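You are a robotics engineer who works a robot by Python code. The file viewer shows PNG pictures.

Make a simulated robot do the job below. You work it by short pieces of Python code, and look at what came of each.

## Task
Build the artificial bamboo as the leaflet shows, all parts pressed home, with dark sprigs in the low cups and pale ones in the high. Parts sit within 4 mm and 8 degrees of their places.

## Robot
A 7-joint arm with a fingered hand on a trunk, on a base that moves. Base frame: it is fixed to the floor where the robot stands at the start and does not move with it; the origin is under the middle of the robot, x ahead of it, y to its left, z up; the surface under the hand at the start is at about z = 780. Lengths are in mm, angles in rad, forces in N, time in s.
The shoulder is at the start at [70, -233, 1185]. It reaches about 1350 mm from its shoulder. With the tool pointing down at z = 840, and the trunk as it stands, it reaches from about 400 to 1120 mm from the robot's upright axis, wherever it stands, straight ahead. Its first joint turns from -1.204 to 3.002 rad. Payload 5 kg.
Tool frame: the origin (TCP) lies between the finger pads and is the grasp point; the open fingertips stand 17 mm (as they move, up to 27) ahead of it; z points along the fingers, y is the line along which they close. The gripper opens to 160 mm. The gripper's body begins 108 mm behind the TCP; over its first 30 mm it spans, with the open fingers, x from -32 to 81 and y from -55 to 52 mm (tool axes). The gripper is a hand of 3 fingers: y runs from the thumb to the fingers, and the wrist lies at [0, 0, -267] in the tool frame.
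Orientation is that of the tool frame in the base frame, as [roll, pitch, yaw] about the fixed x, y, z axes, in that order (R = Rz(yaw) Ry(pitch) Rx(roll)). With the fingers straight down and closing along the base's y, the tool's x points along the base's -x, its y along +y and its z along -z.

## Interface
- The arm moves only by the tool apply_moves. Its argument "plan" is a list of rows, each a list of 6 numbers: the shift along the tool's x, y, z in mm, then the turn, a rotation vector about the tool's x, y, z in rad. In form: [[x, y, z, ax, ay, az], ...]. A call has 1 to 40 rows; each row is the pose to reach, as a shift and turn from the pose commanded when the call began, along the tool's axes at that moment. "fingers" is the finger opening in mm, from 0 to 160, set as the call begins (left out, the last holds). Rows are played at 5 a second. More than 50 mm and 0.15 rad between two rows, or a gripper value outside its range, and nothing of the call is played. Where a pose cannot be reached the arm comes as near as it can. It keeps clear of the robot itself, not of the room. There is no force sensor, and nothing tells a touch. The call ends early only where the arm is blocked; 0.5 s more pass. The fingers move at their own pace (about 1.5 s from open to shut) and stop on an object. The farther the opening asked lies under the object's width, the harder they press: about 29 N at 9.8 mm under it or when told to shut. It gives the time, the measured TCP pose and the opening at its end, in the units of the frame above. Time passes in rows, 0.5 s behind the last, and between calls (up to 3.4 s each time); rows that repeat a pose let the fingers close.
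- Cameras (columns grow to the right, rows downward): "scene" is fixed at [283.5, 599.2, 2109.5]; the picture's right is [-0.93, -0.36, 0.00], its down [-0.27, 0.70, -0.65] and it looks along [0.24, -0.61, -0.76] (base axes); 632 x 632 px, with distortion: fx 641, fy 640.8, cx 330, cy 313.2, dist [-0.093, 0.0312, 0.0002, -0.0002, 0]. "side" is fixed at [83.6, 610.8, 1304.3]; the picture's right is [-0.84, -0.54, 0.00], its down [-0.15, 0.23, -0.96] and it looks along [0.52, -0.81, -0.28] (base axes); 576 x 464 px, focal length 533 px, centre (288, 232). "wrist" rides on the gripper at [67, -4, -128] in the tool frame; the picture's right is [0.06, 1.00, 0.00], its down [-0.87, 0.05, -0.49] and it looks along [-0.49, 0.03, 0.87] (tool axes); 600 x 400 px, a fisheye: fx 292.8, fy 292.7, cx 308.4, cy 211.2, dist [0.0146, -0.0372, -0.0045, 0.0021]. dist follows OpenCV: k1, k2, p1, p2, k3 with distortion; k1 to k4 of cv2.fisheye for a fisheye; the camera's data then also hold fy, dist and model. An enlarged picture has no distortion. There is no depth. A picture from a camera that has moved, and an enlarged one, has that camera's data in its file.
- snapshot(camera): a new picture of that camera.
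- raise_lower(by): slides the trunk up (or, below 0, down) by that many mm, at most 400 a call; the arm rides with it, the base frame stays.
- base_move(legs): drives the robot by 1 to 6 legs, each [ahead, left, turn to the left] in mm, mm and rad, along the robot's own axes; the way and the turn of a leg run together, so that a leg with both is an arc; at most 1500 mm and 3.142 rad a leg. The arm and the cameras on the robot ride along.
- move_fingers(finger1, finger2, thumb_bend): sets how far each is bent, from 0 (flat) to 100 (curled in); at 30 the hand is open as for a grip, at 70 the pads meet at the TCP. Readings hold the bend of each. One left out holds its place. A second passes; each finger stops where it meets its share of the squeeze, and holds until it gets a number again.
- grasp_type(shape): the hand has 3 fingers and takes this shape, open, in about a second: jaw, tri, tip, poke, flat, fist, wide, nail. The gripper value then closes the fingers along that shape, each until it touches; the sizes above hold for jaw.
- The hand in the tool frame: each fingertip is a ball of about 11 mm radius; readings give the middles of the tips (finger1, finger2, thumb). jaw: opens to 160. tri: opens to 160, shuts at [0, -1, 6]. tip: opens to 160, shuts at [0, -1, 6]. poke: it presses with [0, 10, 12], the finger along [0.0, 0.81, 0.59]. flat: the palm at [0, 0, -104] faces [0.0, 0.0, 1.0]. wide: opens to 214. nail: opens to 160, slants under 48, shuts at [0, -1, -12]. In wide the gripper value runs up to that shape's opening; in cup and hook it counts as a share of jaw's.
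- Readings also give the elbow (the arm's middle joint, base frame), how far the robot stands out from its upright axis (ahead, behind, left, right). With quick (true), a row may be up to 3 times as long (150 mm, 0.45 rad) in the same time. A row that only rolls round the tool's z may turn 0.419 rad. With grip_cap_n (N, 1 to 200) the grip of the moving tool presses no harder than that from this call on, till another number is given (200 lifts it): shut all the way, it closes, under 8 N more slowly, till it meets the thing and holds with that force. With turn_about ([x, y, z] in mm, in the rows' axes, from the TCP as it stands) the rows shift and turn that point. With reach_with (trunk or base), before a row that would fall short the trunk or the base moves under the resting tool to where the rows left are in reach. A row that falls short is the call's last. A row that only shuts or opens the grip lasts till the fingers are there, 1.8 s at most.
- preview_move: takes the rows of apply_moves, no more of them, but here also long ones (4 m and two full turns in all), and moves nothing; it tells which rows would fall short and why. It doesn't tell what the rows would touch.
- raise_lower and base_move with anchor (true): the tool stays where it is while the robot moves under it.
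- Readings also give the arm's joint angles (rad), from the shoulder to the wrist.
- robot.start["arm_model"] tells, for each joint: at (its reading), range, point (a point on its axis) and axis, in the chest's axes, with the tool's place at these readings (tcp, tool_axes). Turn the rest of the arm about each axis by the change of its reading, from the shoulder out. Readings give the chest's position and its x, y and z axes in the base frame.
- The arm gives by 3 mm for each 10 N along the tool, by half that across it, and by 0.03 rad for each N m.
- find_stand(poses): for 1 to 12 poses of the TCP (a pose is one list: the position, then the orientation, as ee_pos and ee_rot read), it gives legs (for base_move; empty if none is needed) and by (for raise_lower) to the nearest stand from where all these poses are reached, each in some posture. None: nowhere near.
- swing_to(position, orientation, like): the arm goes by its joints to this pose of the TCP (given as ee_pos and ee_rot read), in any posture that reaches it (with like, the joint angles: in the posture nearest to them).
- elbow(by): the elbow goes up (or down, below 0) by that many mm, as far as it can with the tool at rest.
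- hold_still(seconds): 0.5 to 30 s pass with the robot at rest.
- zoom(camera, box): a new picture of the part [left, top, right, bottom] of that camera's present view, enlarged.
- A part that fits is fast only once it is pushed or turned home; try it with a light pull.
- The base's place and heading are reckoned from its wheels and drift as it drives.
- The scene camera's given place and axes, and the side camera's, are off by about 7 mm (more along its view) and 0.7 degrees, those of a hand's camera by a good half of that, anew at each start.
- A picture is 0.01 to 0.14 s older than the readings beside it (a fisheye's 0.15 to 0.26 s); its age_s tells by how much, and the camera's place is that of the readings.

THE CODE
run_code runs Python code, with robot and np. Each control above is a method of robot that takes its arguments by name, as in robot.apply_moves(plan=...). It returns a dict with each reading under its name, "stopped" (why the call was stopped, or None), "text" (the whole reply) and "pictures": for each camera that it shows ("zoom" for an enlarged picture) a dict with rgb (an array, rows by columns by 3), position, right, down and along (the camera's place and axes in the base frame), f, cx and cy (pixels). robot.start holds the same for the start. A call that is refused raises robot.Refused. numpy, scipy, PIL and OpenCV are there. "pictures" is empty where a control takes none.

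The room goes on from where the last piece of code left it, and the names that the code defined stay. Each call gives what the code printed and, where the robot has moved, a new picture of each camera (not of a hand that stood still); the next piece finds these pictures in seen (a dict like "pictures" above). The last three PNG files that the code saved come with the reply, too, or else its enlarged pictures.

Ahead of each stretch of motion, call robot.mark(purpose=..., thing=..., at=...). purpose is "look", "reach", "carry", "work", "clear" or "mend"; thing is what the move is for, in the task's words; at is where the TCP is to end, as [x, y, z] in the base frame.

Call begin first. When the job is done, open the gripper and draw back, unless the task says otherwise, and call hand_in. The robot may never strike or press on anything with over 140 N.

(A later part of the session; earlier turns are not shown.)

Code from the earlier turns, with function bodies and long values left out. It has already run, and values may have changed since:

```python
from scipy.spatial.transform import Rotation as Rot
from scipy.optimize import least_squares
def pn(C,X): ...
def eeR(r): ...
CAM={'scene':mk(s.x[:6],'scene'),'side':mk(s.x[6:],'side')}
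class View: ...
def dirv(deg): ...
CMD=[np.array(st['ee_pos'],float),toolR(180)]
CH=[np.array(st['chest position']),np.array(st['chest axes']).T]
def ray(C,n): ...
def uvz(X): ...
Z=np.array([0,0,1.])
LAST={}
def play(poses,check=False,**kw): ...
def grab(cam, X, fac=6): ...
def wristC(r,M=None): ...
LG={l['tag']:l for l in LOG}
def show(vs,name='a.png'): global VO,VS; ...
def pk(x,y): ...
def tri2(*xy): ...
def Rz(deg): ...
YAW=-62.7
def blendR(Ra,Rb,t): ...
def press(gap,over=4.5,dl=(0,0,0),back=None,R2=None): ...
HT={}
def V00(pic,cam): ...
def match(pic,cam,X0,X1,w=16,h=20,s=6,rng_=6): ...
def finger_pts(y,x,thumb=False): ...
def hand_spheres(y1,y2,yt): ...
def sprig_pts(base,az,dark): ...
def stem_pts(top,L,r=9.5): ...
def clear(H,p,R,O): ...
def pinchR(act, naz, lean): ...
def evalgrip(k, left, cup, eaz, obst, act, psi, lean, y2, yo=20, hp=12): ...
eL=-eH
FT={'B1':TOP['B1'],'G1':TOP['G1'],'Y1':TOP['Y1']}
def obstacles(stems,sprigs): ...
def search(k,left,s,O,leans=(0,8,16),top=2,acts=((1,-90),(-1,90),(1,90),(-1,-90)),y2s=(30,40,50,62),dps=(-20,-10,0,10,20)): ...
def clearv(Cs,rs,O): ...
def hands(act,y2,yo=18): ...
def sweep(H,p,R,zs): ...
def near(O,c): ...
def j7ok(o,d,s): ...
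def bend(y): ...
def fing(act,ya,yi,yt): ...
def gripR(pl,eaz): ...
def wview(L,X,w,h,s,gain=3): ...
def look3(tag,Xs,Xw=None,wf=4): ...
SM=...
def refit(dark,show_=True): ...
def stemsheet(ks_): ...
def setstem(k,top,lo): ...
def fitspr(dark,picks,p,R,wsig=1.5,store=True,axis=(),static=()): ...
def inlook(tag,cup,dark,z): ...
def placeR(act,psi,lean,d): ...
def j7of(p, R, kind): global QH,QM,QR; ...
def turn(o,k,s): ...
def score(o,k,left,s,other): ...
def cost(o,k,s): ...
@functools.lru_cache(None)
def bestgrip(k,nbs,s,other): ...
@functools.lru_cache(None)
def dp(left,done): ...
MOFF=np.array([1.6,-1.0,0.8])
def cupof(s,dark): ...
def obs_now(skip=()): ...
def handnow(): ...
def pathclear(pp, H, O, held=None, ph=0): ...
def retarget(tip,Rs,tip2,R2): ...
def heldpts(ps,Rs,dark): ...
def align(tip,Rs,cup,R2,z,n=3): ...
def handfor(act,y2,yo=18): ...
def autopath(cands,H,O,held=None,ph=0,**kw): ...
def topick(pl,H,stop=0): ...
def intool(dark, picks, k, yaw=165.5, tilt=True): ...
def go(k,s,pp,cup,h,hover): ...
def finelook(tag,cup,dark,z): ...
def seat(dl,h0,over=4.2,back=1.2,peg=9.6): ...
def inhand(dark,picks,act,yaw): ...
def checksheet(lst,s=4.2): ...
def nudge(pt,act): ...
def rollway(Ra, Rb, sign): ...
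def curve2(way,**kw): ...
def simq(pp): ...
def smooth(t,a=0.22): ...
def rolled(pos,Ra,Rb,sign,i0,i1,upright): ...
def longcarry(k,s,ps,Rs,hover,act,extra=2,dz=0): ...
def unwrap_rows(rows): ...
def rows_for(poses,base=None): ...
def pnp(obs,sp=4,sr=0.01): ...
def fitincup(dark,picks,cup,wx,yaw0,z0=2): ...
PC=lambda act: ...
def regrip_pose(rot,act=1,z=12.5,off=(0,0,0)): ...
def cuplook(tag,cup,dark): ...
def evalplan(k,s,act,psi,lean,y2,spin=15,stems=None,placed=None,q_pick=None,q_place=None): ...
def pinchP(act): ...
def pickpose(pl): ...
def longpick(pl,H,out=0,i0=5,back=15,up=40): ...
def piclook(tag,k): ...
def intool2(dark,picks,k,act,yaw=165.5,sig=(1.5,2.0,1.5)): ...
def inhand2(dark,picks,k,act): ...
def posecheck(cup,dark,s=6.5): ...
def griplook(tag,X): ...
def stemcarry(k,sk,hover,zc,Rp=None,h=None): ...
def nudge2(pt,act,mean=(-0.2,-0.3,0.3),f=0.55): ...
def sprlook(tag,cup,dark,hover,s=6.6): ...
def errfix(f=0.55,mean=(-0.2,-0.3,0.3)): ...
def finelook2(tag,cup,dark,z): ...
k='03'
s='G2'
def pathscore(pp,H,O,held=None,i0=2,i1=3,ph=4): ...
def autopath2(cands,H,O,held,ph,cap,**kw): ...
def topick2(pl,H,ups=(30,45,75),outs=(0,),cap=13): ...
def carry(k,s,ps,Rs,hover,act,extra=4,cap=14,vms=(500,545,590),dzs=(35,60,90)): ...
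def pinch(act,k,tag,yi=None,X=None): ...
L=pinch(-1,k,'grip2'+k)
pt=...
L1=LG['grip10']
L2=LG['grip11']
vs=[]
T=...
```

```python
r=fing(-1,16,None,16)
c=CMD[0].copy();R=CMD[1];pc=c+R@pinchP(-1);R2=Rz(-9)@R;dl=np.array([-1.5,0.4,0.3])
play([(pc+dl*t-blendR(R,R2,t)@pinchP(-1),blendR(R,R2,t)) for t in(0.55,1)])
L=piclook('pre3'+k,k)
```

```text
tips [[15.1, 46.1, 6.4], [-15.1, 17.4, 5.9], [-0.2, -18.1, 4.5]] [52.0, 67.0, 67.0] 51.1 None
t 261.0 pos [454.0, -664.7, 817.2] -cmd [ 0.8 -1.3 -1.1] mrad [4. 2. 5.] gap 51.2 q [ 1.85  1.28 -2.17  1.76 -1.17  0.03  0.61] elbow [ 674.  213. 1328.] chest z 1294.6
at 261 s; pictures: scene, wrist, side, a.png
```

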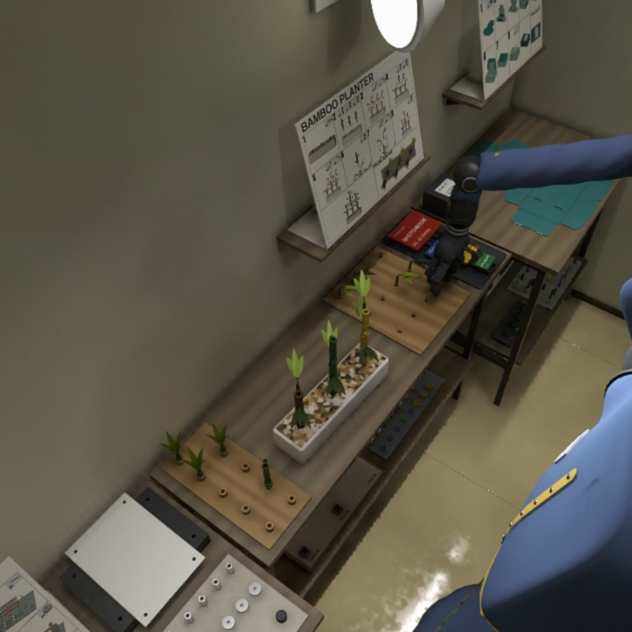

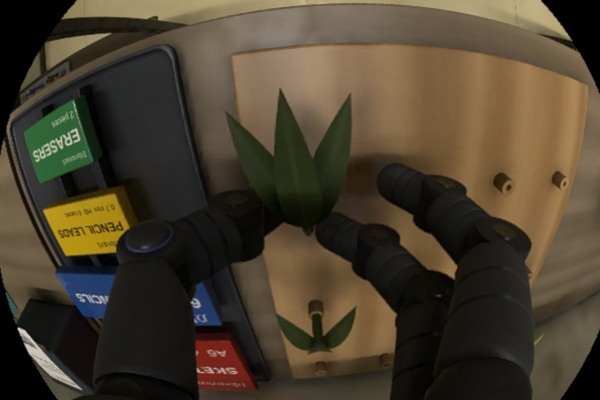

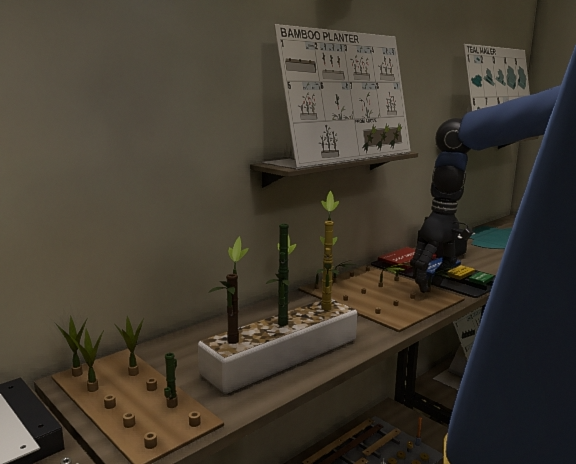

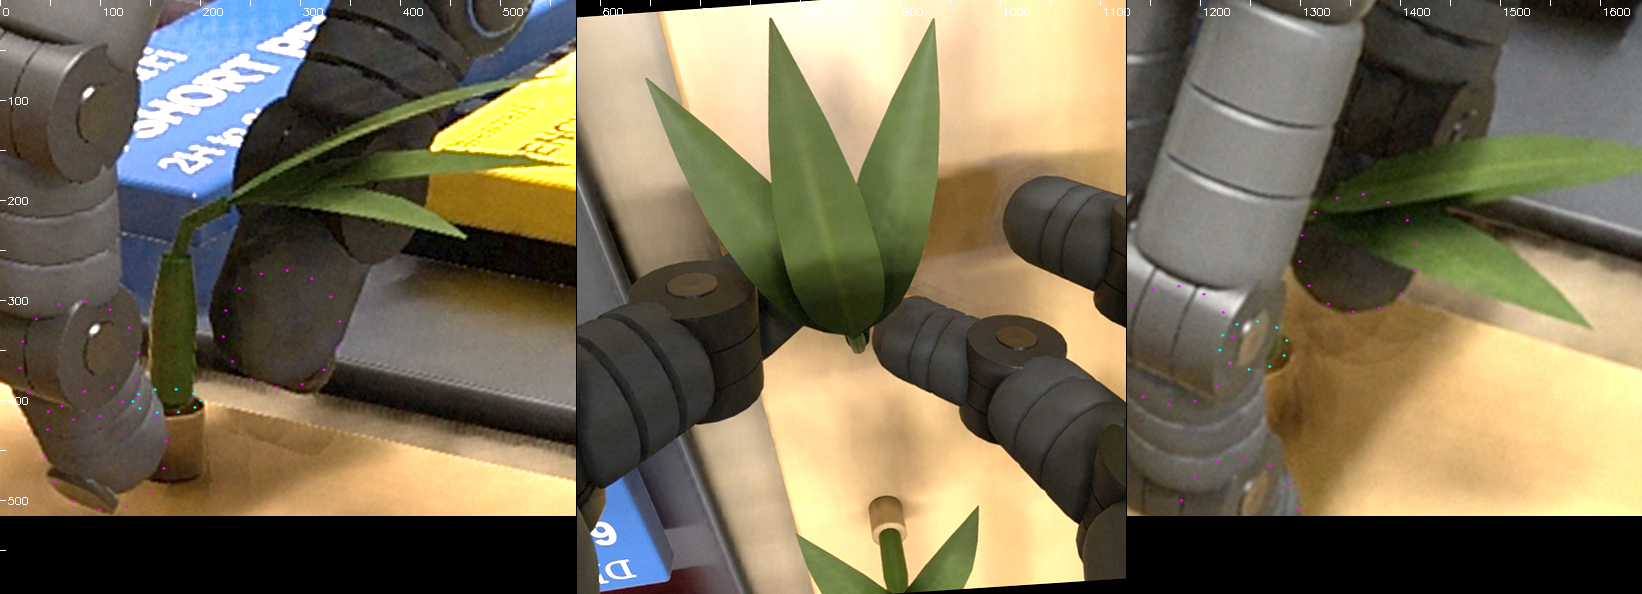

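```python
pt,p_,R_,ho=intool2(1,dict(L=[(468,238),(1594,329),(934,18)],R=[(646,77)],M=[(770,18)],top=[(857,338),(177,257)],sh=[(173,403)]),k,-1,yaw=168)
for psi in(-124,-132,-140): evalplan('03','G2',-1,psi,0,46,spin=12)
```

```text
res [-0.5  0.3 -0.2 -0.2  0.  -0.2 -0.1  0.2 -0.1  0.   0.5  0.1  0.8  0.   0.1 -0.1] sprig-HT [-1.4  0.6 -0.1] yaw 167.2 tilt (x,y) deg [-2.6  0.1] hand offset [ 1.2 -0.3  1.6] 
   in tool [-7.6  1.4  3.9] world offset from pinch centre [0.8 1.6 0.2]
act -1 psi -124 lean 0 y2 46 | pick nb 18.8 own 5.7 env 98 board 15 arm 92 j7 0.37 | place 2.8 open 9.7 env 170 arm 90 err 0 marg 0.34 [ 2.09  0.52 -2.07  2.14 -1.12  0.2   2.13]
act -1 psi -132 lean 0 y2 46 | pick nb 16.3 own 3.5 env 100 board 15 arm 94 j7 0.51 | place 2.9 open 9.1 env 174 arm 87 err 0 marg 0.34 [ 2.09  0.51 -2.07  2.14 -1.13  0.2   2.27]
act -1 psi -140 lean 0 y2 46 | pick nb 11.1 own 0.9 env 101 board 15 arm 95 j7 0.65 | place 1.7 open 6.6 env 175 arm 85 err 0 marg 0.33 [ 2.09  0.5  -2.07  2.13 -1.13  0.2   2.41]
at 261 s; pictures: none, as the robot has not moved
```

```python
def pinch(act,k,tag,ys=-0.4,yi=None):
    fa='finger1' if act>0 else 'finger2';kw={fa:74.0-(ys+0.4)/2*0.5,'thumb_bend':71.45+(ys+0.4)/2}
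    if yi is not None: kw['finger2' if act>0 else 'finger1']=bend(yi)
    r=robot.move_fingers(**kw);LAST['r']=r;T=np.array(r['fingertips']);gap=T[0 if act>0 else 1,1]-T[2,1];print(kw,r['fingertips'],r['bend'],'sum',round(gap,1))
    X=HT[k]+Z*38+dirv(165+16*act)*30;L=look3(tag,X,X,2.4)
    show([View(L['side'],CAM['side'],X,104,86,5.5,gain=3.3),View(L['scene'],CAM['scene'],X,100,86,5.5,gain=3.3),wview(L,X,100,104,5.3,2.6)]);return L
L=pinch(-1,k,'grip3'+k,ys=1.2)
```

```text
{'finger2': 73.6, 'thumb_bend': 72.25} [[15.1, 46.1, 6.4], [-14.7, 12.3, 5.3], [-0.4, -8.0, 4.0]] [52.0, 70.0, 70.0] sum 20.3
at 262 s; pictures: scene, wrist, side, a.png
```

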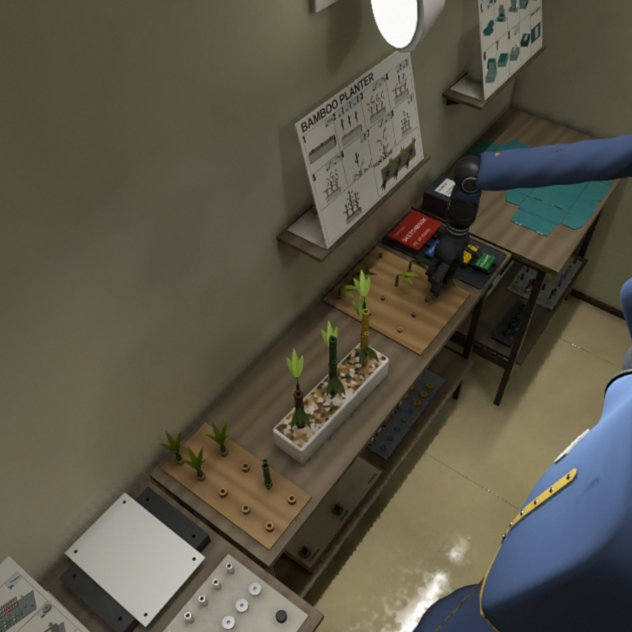

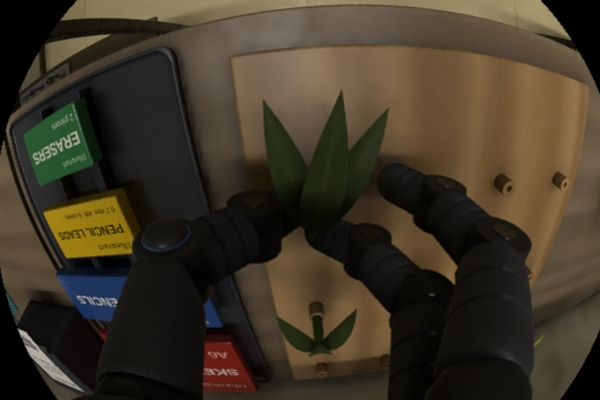

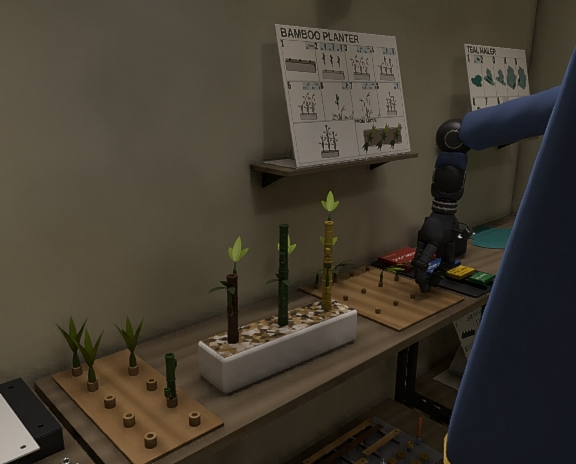

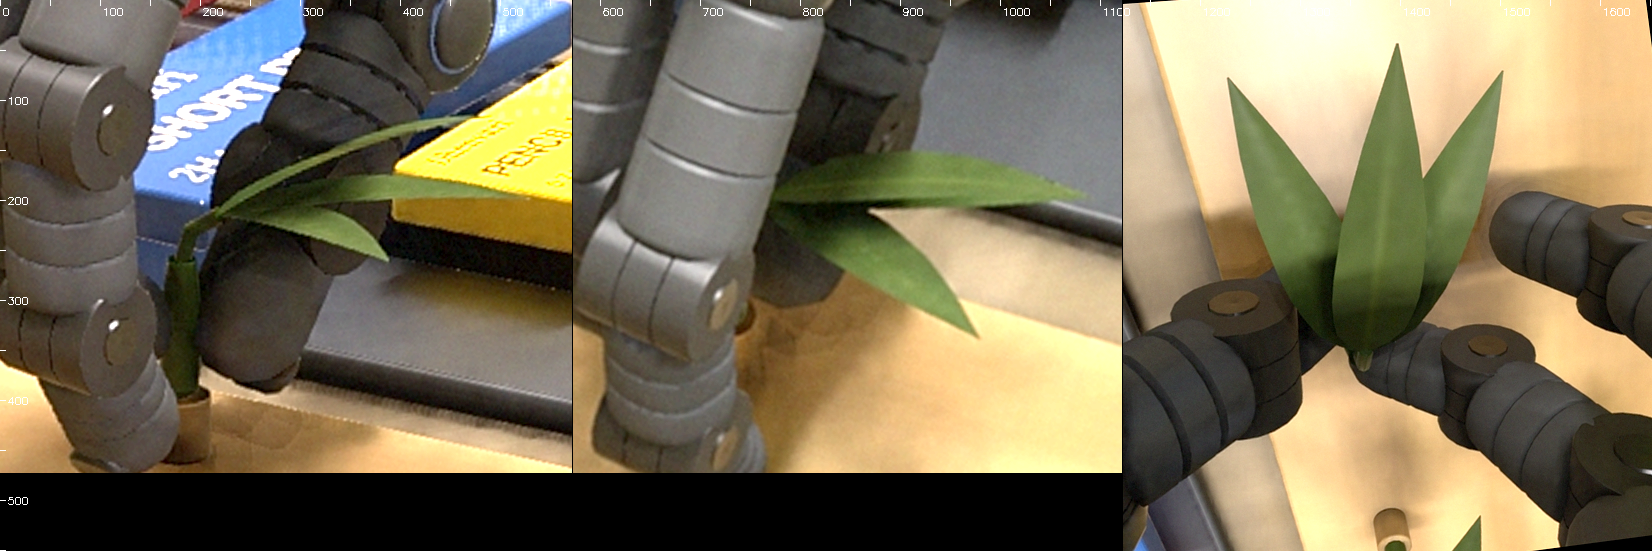

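```python
r=robot.move_fingers(finger2=74.0,thumb_bend=72.9);LAST['r']=r;print(r['fingertips'],r['bend'])
X=HT[k]+Z*38+dirv(149)*30;L=look3('grip4'+k,X,X,2.4)
show([View(L['side'],CAM['side'],X,104,86,5.5,gain=3.3),View(L['scene'],CAM['scene'],X,100,86,5.5,gain=3.3),wview(L,X,100,104,5.3,2.6)])
```

```text
[[15.1, 46.1, 6.4], [-15.0, 9.4, 4.5], [-0.1, -9.5, 4.5]] [52.0, 71.0, 71.0]
at 263 s; pictures: scene, wrist, side, a.png
```

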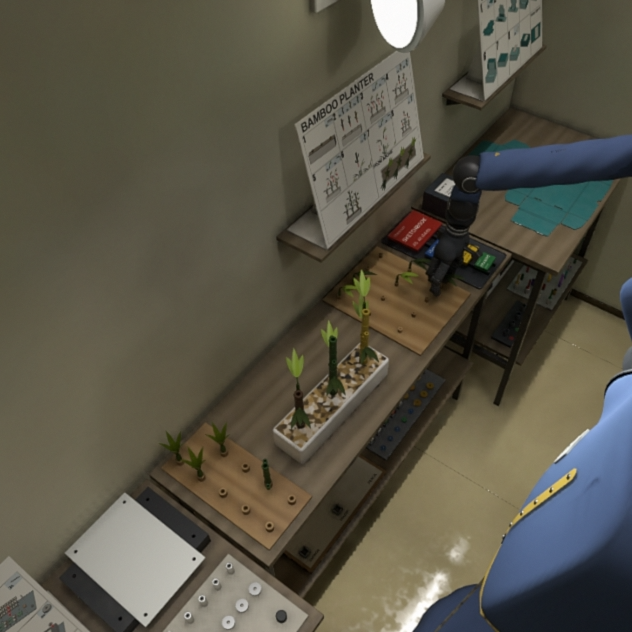

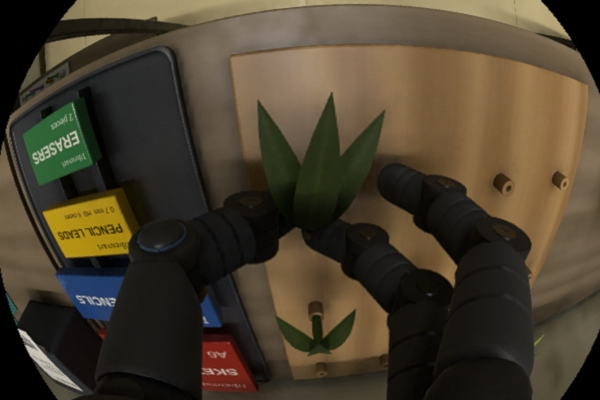

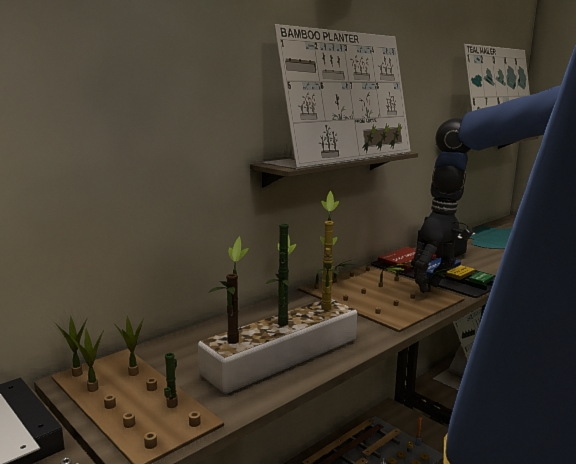

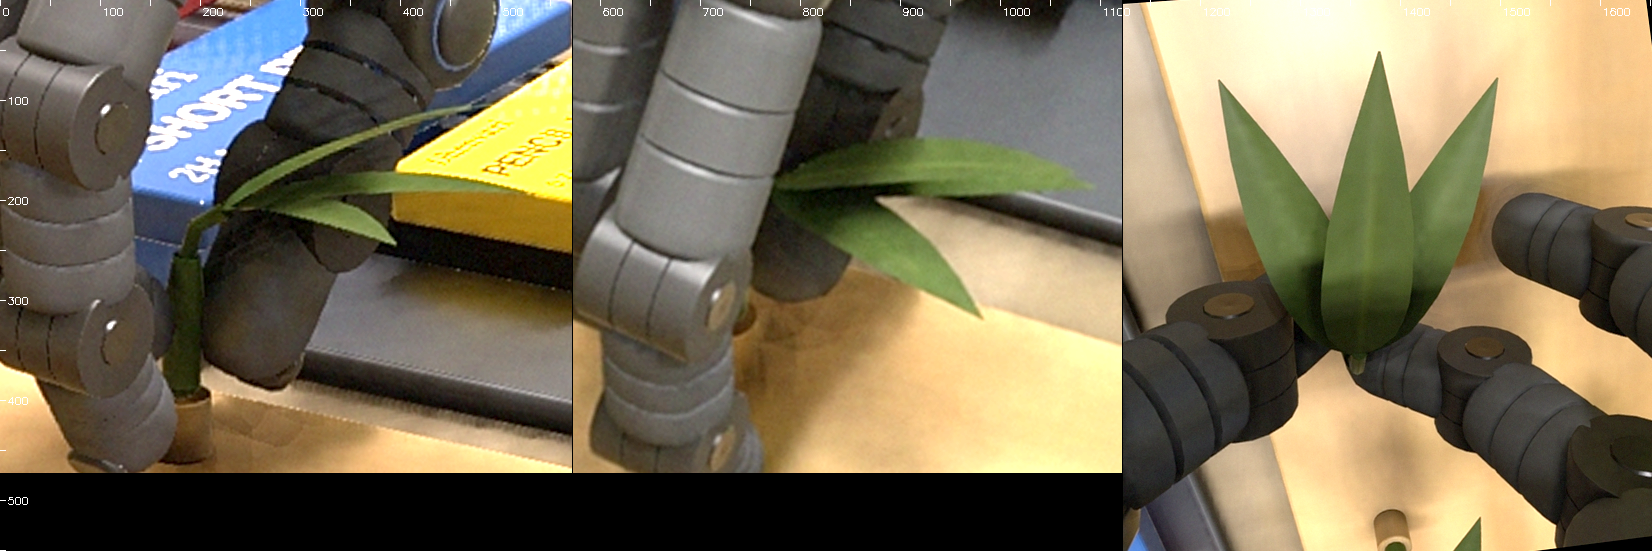

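```python
ps,Rs=inhand2(1,dict(L=[(397,246),(983,319),(1497,78)],R=[(1219,79),(1094,186)],M=[(1379,51)],top=[(1358,359),(187,259)],sh=[(188,392)]),k,-1)
pp,m,cup,h=carry(k,s,ps,Rs,7,-1,extra=2)
```

```text
res [-0.7  0.6 -0.1  0.   0.6 -0.8 -0.2  0.4  1.  -0.1 -0.2  0.7 -0.6 -0.8  0.9 -0.4 -1.6 -0.5] sprig-HT [-1.5 -0.4 -0.3] yaw 156.5 tilt (x,y) deg [-2.2 -0.9] hand offset [ 0.5 -1.1  0.2] 
   in tool [-8.3  1.1  3.2] world offset from pinch centre [1.3 1.1 0.9]
seated: hand 1.4 env 172 axis [ 0.03  0.01 -1.  ]
rows 23 hand 1.3 at 22 env 102 at 1 held 17.4 at 20
sim end q [ 1.99  0.56 -1.88  2.1  -1.31  0.24  2.32] min margin 0.01 arm clearance 97
hand [15, 15, 17, 37, 63, 80, 110, 128, 111, 102, 97, 86, 77, 73, 78, 69, 48, 33, 26, 20, 7, 2, 2] 
held [39, 31, 28, 37, 59, 80, 107, 143, 172, 158, 145, 130, 107, 97, 84, 76, 76, 52, 38, 30, 17, 11, 6]
at 263 s; pictures: none, as the robot has not moved
```

```python
pp=[(p+(eL*1.2 if i>=len(pp)-5 else 0),R_) for i,(p,R_) in enumerate(pp)]
L=go(k,s,pp,cup,h,7)
```

```text
t 269.2 pos [575.9, -156.0, 1037.1] -cmd [-0.6 -0.  -0.3] mrad [-0. -3.  2.] gap 41.6 q [ 2.11  0.52 -2.03  2.13 -1.17  0.27  2.35] elbow [ 395.  466. 1540.] chest z 1295.6 
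[[15.1, 46.1, 6.4], [-14.7, 11.0, 5.2], [-0.2, -7.6, 2.5]]
at 269 s; pictures: scene, wrist, side, a.png
```

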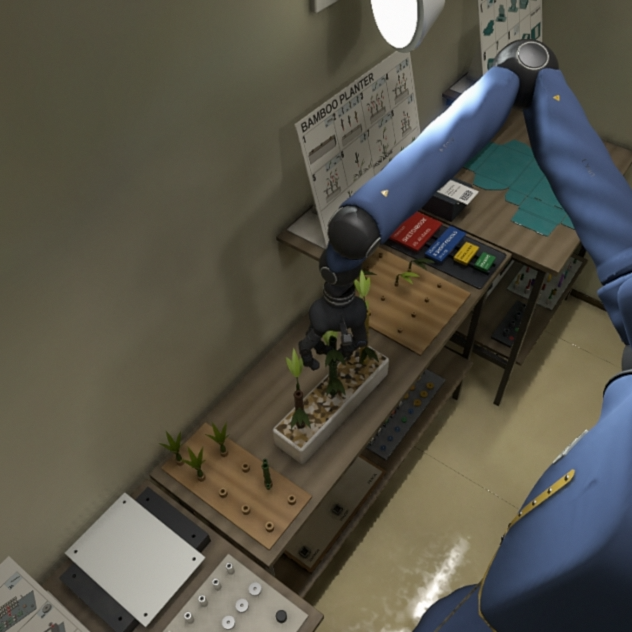

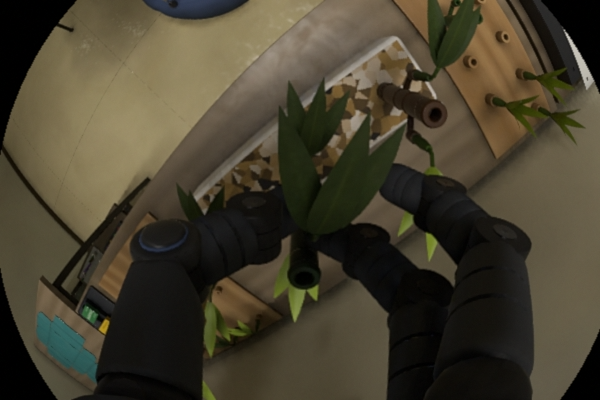

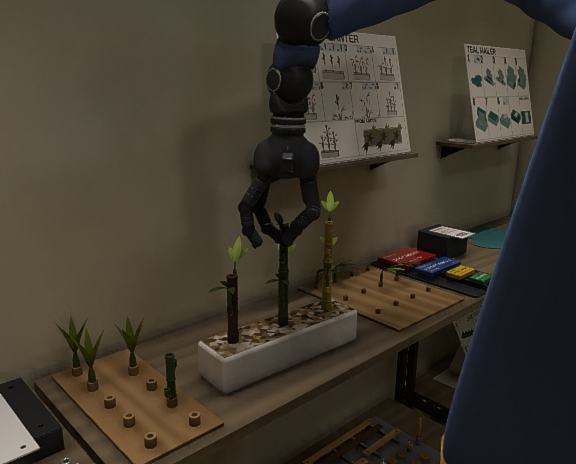

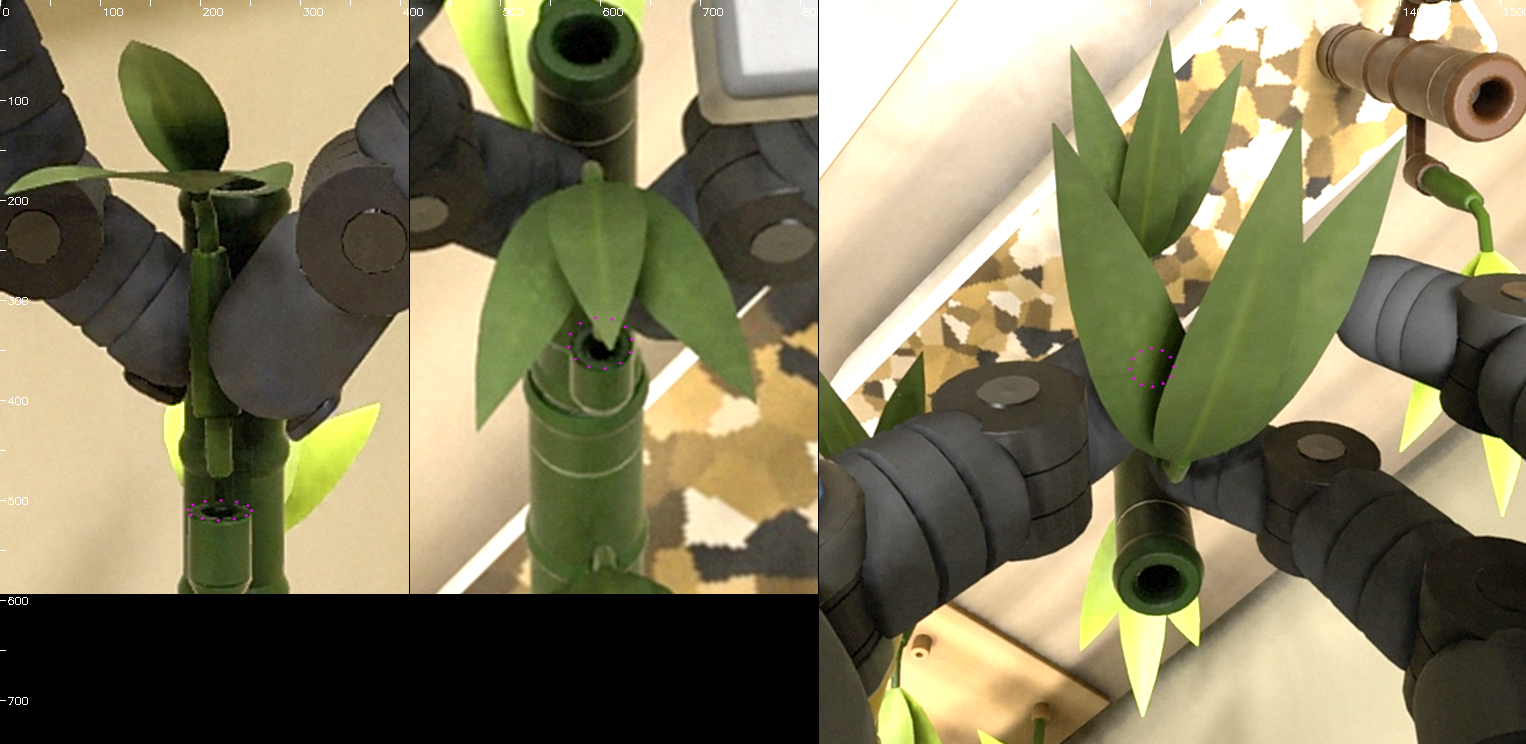

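```python
c_=tri2((220,512),(601,345));t_=tri2((234,184),(587,40));print(c_,cup,t_,FT['G2'])
p2,R2=fitspr(1,dict(L=[(4,193),(478,431),(1403,133)],R=[(755,404),(1054,123)],M=[(131,41),(611,350),(1299,120)],top=[(208,251)],tip=[(220,474)],sh=[(217,412)]),cup+Z*7-SM[1]['tip'],Rz(YAW+178),wsig=2,static=[(t_,(1160,581))])
tip=p2+R2@SM[1]['tip'];print(tip-c_)
r=LAST['r'];print('in tool',eeR(r).T@(p2+R2@[0,0,12]-np.array(r['ee_pos'])-MOFF))
h2,R2h=retarget(tip,R2,cup-Z*9.8,Rz(YAW+180));O=obs_now([]);print('seated clearance',clear(handnow(),h2+MOFF,R2h,O),clear(handnow(),h2+MOFF+Z*8,R2h,O),clear(handnow(),h2+MOFF+Z*13,R2h,O));simq([(h2,R2h)]*3)
```

```text
tri [ 583.52 -164.51 1005.92] res mm [0.0, 0.0]
   tri [ 594.39 -185.55 1052.88] res mm [0.22, 0.22]
[ 583.52 -164.51 1005.92] [ 583.79 -164.67 1006.2 ] [ 594.39 -185.55 1052.88] [ 594.8 -186.  1053.5]
   res {} wrist shift [0.5 0.2 0.6]
   tip [ 581.72 -161.66 1013.16] +- [0.34 0.43 0.23] yaw 116.4 tilt (x,y) deg [ 3.9 -0.6]
[-1.8   2.84  7.24]
in tool [-7.06  2.42  3.08]
seated clearance 0.620444045718223 0.675269620486926 0.6214700810656915
sim end q [ 2.09  0.53 -2.05  2.15 -1.14  0.17  2.35] min margin 0.32 arm clearance 96
at 269 s; pictures: none, as the robot has not moved
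```

```python
FT['G2']=np.array([594.5,-185.7,1053.1]);setstem('G2',FT['G2'],c_);cup=cupof('G2',1)
play(align(tip+errfix(),R2,cup,Rz(YAW+180),2.8,3))
L=finelook2('fine'+k,cup,1,2.8)
```

```text
G2 yaw -62.6 r 23.9 dz 47.2
t 270.0 pos [575.2, -159.7, 1033.6] -cmd [-1.1 -1.2  1.3] mrad [-0. -6. -1.] gap 41.6 q [ 2.11  0.53 -2.03  2.17 -1.15  0.18  2.37] elbow [ 402.  463. 1539.] chest z 1295.6
at 270 s; pictures: scene, wrist, side, a.png
```

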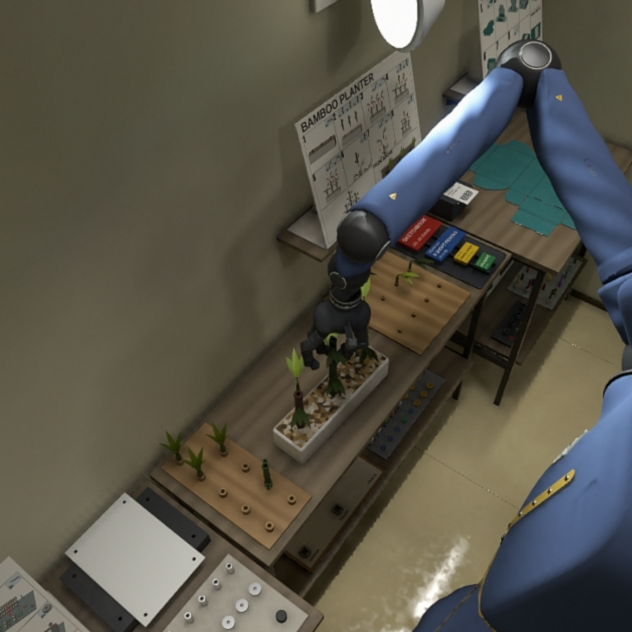

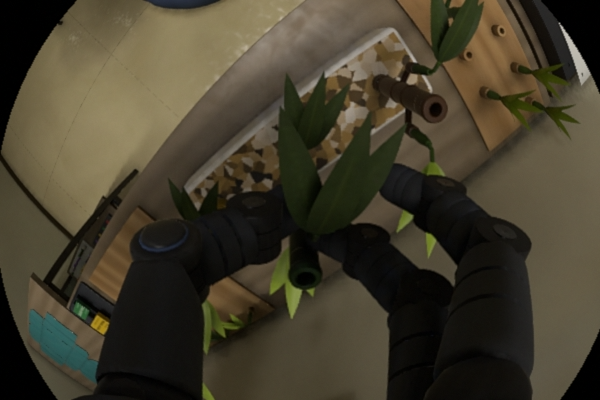

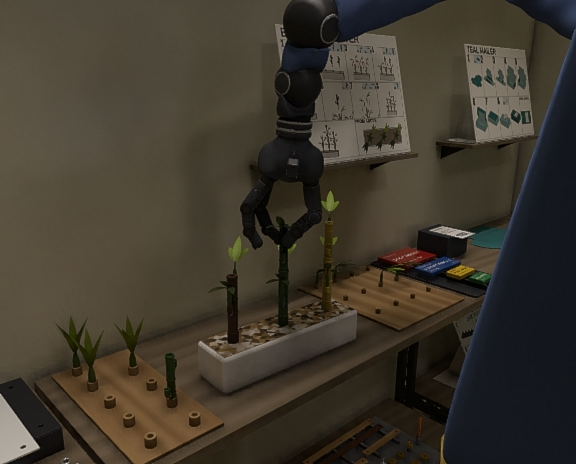

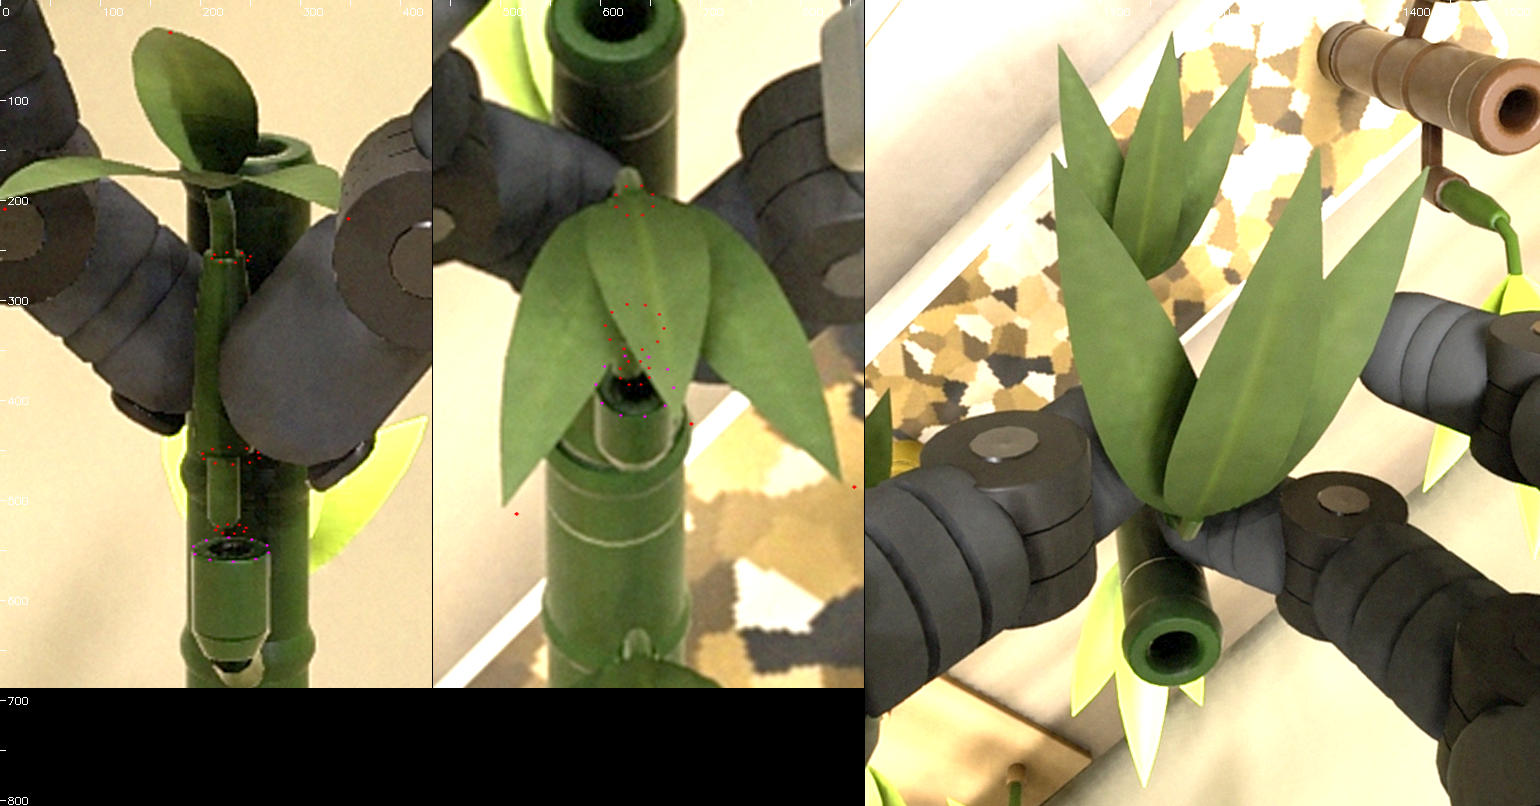

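```python
p2,R2=fitspr(1,dict(L=[(502,506),(1428,167)],R=[(338,208),(841,483),(1053,152)],M=[(157,30),(676,415),(1319,146)],top=[(223,256)],tip=[(223,522)],sh=[(223,452)]),cup+Z*3-SM[1]['tip'],Rz(YAW+180),wsig=2,static=[(FT['G2'],(1173,652))])
tip=p2+R2@SM[1]['tip'];print(tip-cup, errfix())
```

```text
res {'R2': [-1.0, 2.2]} wrist shift [ 2.9  0.6 -0.5]
   tip [ 584.86 -164.81 1008.98] +- [0.35 0.5  0.25] yaw 116.9 tilt (x,y) deg [ 0. -0.]
[ 1.34 -0.3   3.06] [ 0.51  0.51 -0.57]
at 270 s; pictures: none, as the robot has not moved
```

```python
robot.mark(purpose='work',thing='dark sprig',at=[float(x) for x in CMD[0]-Z*13])
r=seat((-1.9,-0.25),2.7,over=4.4,back=1.4)
L=finelook2('pr'+k,cup,1,-9.84)
```

```text
t 272.9 pos [576.2, -159.1, 1020.5] -cmd [ 1.8 -0.4 -0.9] mrad [-0. -3. -2.] gap 43.8 q [ 2.1   0.53 -2.04  2.17 -1.14  0.17  2.37] elbow [ 400.  460. 1538.] chest z 1294.8 
[[15.1, 46.1, 6.4], [-15.4, 1.4, 1.2], [0.2, -9.3, 3.9]]
at 274 s; pictures: scene, wrist, side, a.png
```

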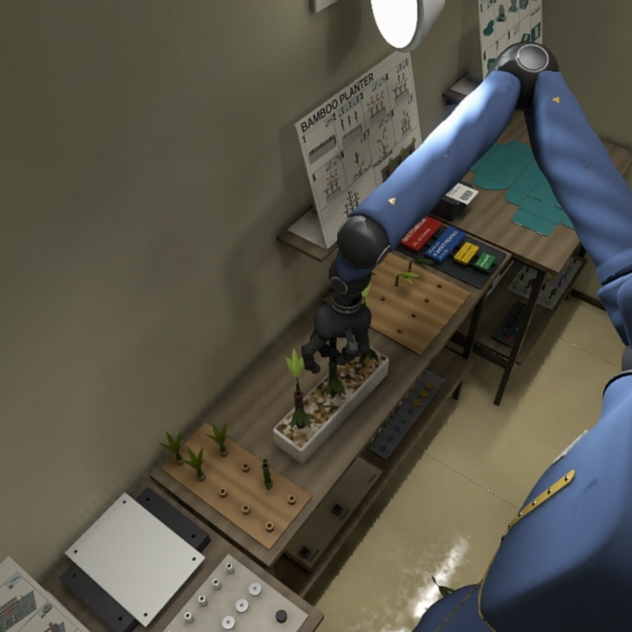

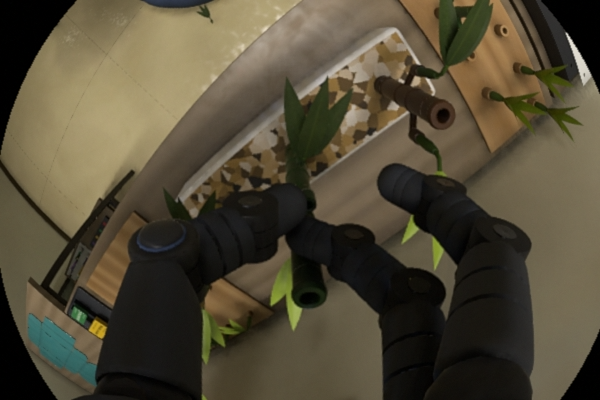

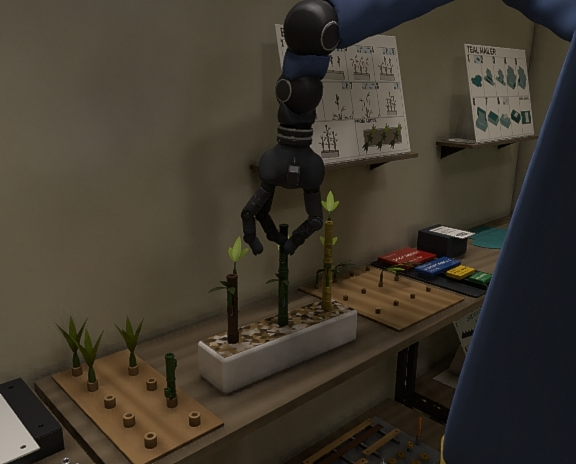

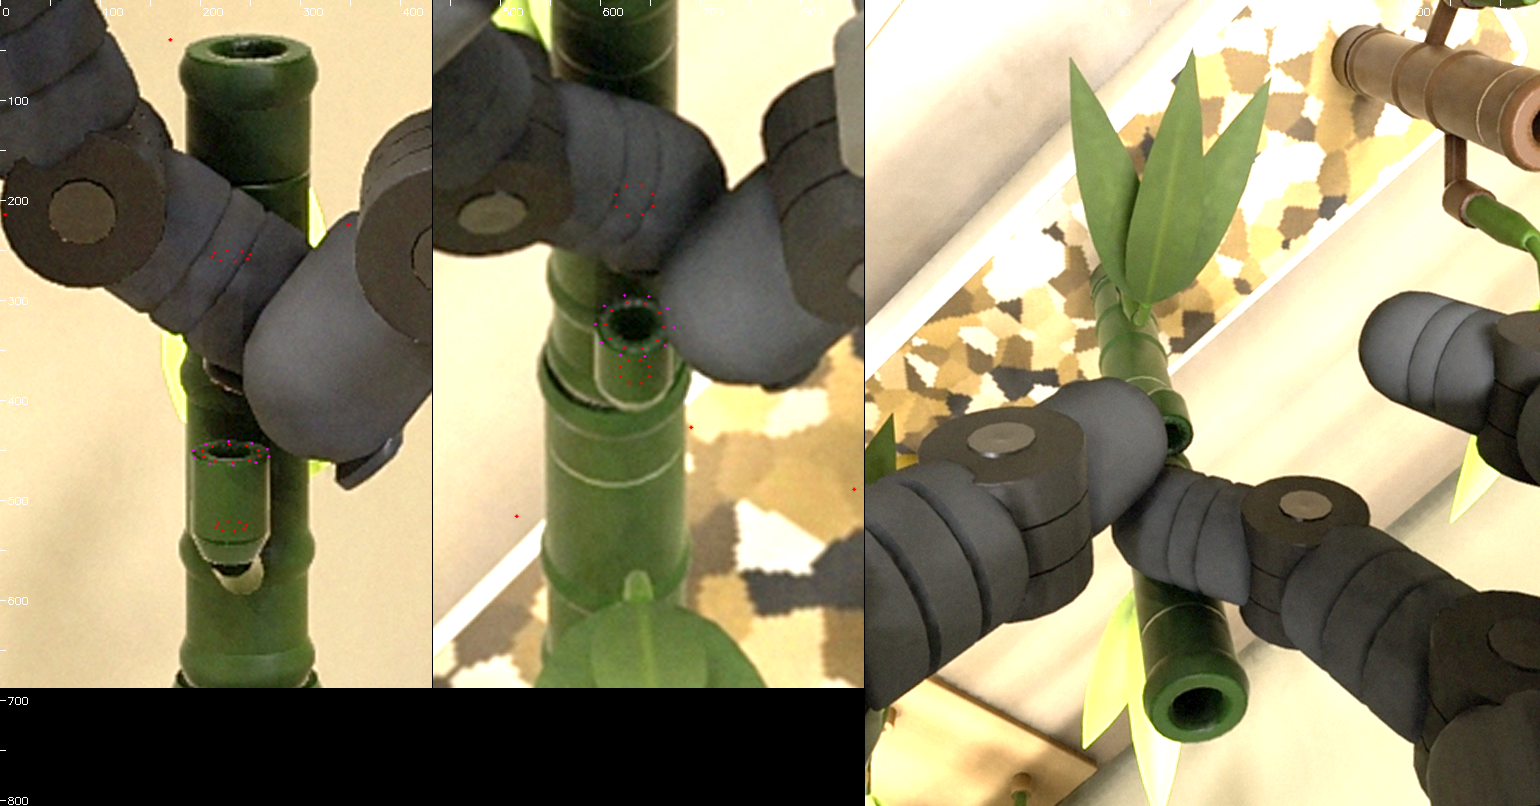

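```python
z1=robot.zoom(camera='scene',box=[395,540,500,632]);z2=robot.zoom(camera='wrist',box=[150,0,260,70])
print(LAST['r']['text'] if 'text' in LAST['r'] else LAST['r'])
```

```text
t: 272.9
ee_pos: [576.2, -159.1, 1020.5]
ee_rot: [3.06, 0.052, 2.099]
finger_gap: 43.8
shape: fingers
bend: [52.0, 74.0, 70.0]
fingertips: [[15.1, 46.1, 6.4], [-15.4, 1.4, 1.2], [0.2, -9.3, 3.9]]
joint angles: [2.1, 0.527, -2.042, 2.171, -1.143, 0.171, 2.368]
elbow: [343.0, -503.9, 1537.5]
joints allow a turn about the tool's z of: [0.698, -5.411]
trunk travel left (down, up): [-685.0, 255.0]
robot x, y, heading: [-19.4, 97.6, -0.269]
stands out: [699.0, 280.0, 280.0, 584.0]
chest position: [-14.0, 92.2, 1294.8]
chest axes: [[0.965, -0.2621, -0.0042], [0.2621, 0.965, 0.0031], [0.0033, -0.0041, 1.0]]
at 274 s; pictures: 595_zoom.png, 596_zoom.png
```

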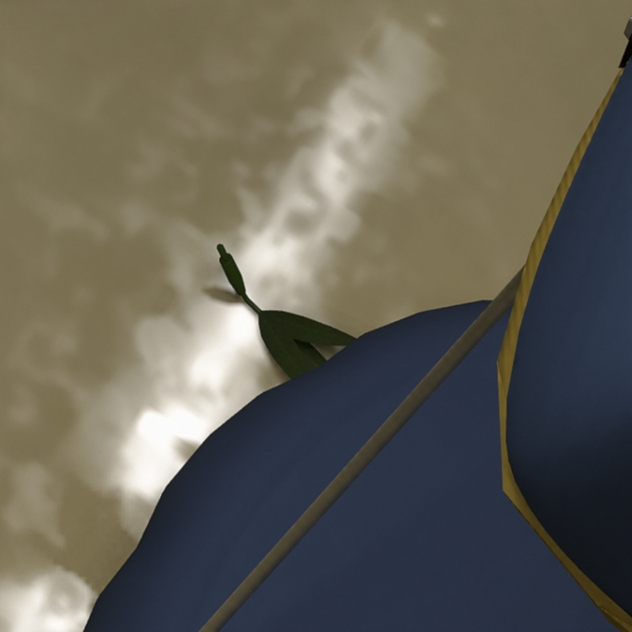

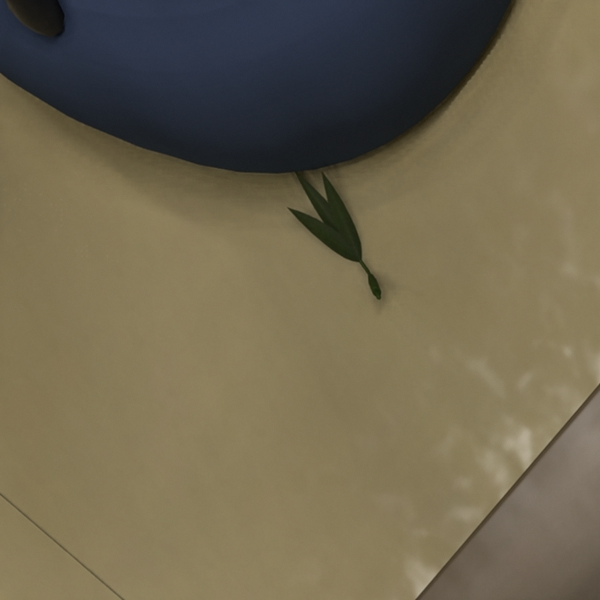

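```python
n=np.array([(437-330)/641,(588-313.2)/640.8]);n=n/(1-0.093*(n@n)+0.0312*(n@n)**2);d=ray(CAM['scene'],n);XF=CAM['scene'][0]+d*(10-CAM['scene'][0][2])/d[2];print(XF,uvz(XF))
Cw=wristC(LAST['r']);ps_=grab('scene',XF,6);pw_=grab('wrist',XF,6);LG['floor0']=dict(scene=ps_,wrist=pw_,r=LAST['r'])
vs=[View(ps_,CAM['scene'],XF,170,170,4.5,gain=3,up=(1,0,0)),View(pw_,Cw,XF,190,170,4.5,gain=3,up=(1,0,0))];show(vs)
```

```text
[ 220.83 -133.55   10.  ] [ 72.71 247.62  10.  ]
at 274 s; pictures: a.png
```

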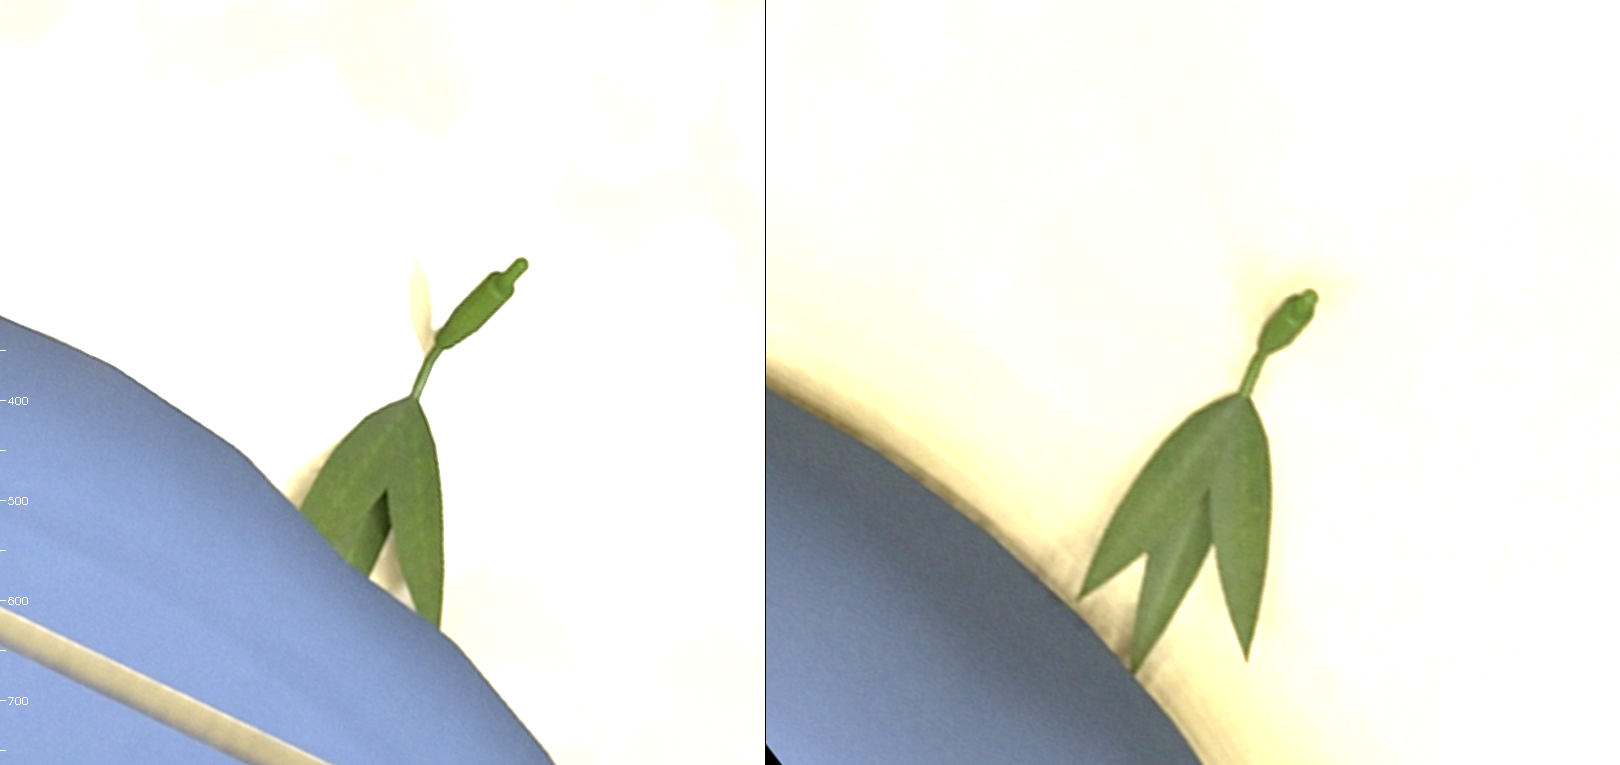

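```python
SM[1]['J']=np.array([10.6,0,37.7]);SM[0]['J']=np.array([10.6,0,37.7])
def fitfree(dark,picks,p0,R0,wsig=4,rsig=0.006,zpri=None,wmean=MOFF):
    obs=[(nm,)+pk(*xy) for nm,l in picks.items() for xy in l];M=SM[dark];isw=lambda C: min(np.linalg.norm(C[0]-CAM[c_][0]) for c_ in('side','scene'))>1
    def res(x):
        Rr=Rot.from_rotvec(x[3:6]).as_matrix()@R0;o=[x[:3]/100,x[3:6]/2,(x[6:9]-wmean)/wsig,x[9:12]/rsig]
        adj=lambda C:(C[0]+x[6:9],Rot.from_rotvec(x[9:12]).as_matrix()@C[1]) if isw(C) else C
        for nm,C,n,_ in obs: X=p0+x[:3]+Rr@M[nm];o.append((pn(adj(C),X)-n)*np.linalg.norm(X-C[0])/0.5)
        if zpri: o.append([((p0+x[:3]+Rr@np.array(zpri[0]))[2]-zpri[1])/zpri[2]])
        return np.concatenate(o)
    s_=least_squares(res,np.r_[np.zeros(6),wmean,0,0,0],x_scale=([1]*3+[.02]*3)*2,loss='soft_l1',f_scale=2);x=s_.x;p=p0+x[:3];R=Rot.from_rotvec(x[3:6]).as_matrix()@R0
    print('   res',s_.fun[12:].round(1),'wrist',x[6:9].round(1),(x[9:]*1e3).round(1));print({nm:(p+R@M[nm]).round(1).tolist() for nm in M});print(R);return p,R
e_=dirv(157);x_=e_*np.cos(.7)+Z*np.sin(.7);z_=e_*np.sin(.7)-Z*np.cos(.7);R0=np.array([x_,np.cross(z_,x_),z_]).T
pF,RF=fitfree(1,dict(L=[(1247,661)],R=[(1079,601)],M=[(1131,675)],tip=[(1310,297),(522,264)],sh=[(1299,308),(502,285)],top=[(1267,345),(443,341)],J=[(1243,393),(414,398)]),XF+Z*20,R0,zpri=([1.5,0,31],1.5,4))
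print('dist from base centre',np.linalg.norm(pF[:2]-[-19.4,97.6]),uvz(pF))
print(CH)
```

```text
res [ 0.7  1.7  1.7 -0.2 -0.4 -0.1 -0.5 -0.  -0.6 -0.9 -1.  -1.  -0.7  0.1  1.8  2.1 -0.3 -0.2 -2.8 -2.8  2.1  0.9  0.7] wrist [-0.6 -0.3 -3.2] [ 1.3 -0.3 -1.2]
{'L': [160.6, -144.0, 21.4], 'R': [175.4, -106.0, 22.6], 'M': [151.8, -118.1, 5.3], 'top': [230.1, -148.7, 7.6], 'sh': [243.0, -154.4, 29.9], 'tip': [247.8, -156.6, 38.2], 'J': [216.1, -143.2, 3.7]}
[[-0.79  0.36 -0.49]
 [ 0.29  0.93  0.22]
 [ 0.53  0.03 -0.84]]
dist from base centre 363.8135920528184 [ 87.25 274.36  29.86]
[array([ -19.4,   88.7, 1302.9]), array([[ 0.96,  0.26,  0.  ],
       [-0.26,  0.96, -0.01],
       [-0.  ,  0.01,  1.  ]])]
at 274 s; pictures: none, as the robot has not moved
```

```python
import glob
fs=sorted(glob.glob('pics/*'));print(len(fs),fs[:6]);wf=[f for f in fs if 'wrist' in f];print(len(wf),wf[-45:])
from PIL import Image
im=Image.open(wf[-1]);print(im.info)
```

```text
1268 ['pics/000_scene.json', 'pics/000_scene.png', 'pics/000_side.json', 'pics/000_side.png', 'pics/000_wrist.json', 'pics/000_wrist.png']
192 ['pics/476_wrist.png', 'pics/477_wrist.json', 'pics/477_wrist.png', 'pics/482_wrist.json', 'pics/482_wrist.png', 'pics/487_wrist.json', 'pics/487_wrist.png', 'pics/491_wrist.json', 'pics/491_wrist.png', 'pics/495_wrist.json', 'pics/495_wrist.png', 'pics/502_wrist.json', 'pics/502_wrist.png', 'pics/508_wrist.json', 'pics/508_wrist.png', 'pics/514_wrist.json', 'pics/514_wrist.png', 'pics/519_wrist.json', 'pics/519_wrist.png', 'pics/524_wrist.json', 'pics/524_wrist.png', 'pics/529_wrist.json', 'pics/529_wrist.png', 'pics/535_wrist.json', 'pics/535_wrist.png', 'pics/541_wrist.json', 'pics/541_wrist.png', 'pics/547_wrist.json', 'pics/547_wrist.png', 'pics/556_wrist.json', 'pics/556_wrist.png',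 'pics/562_wrist.json', 'pics/562_wrist.png', 'pics/568_wrist.json', 'pics/568_wrist.png', 'pics/573_wrist.json', 'pics/573_wrist.png', 'pics/578_wrist.json', 'pics/578_wrist.png', 'pics/584_wrist.json', 'pics/584_wrist.png', 'pics/589_wrist.json', 'pics/589_wrist.png', 'pics/594_wrist.json', 'pics/594_wrist.png']
{}
at 274 s; pictures: none, as the robot has not moved
```

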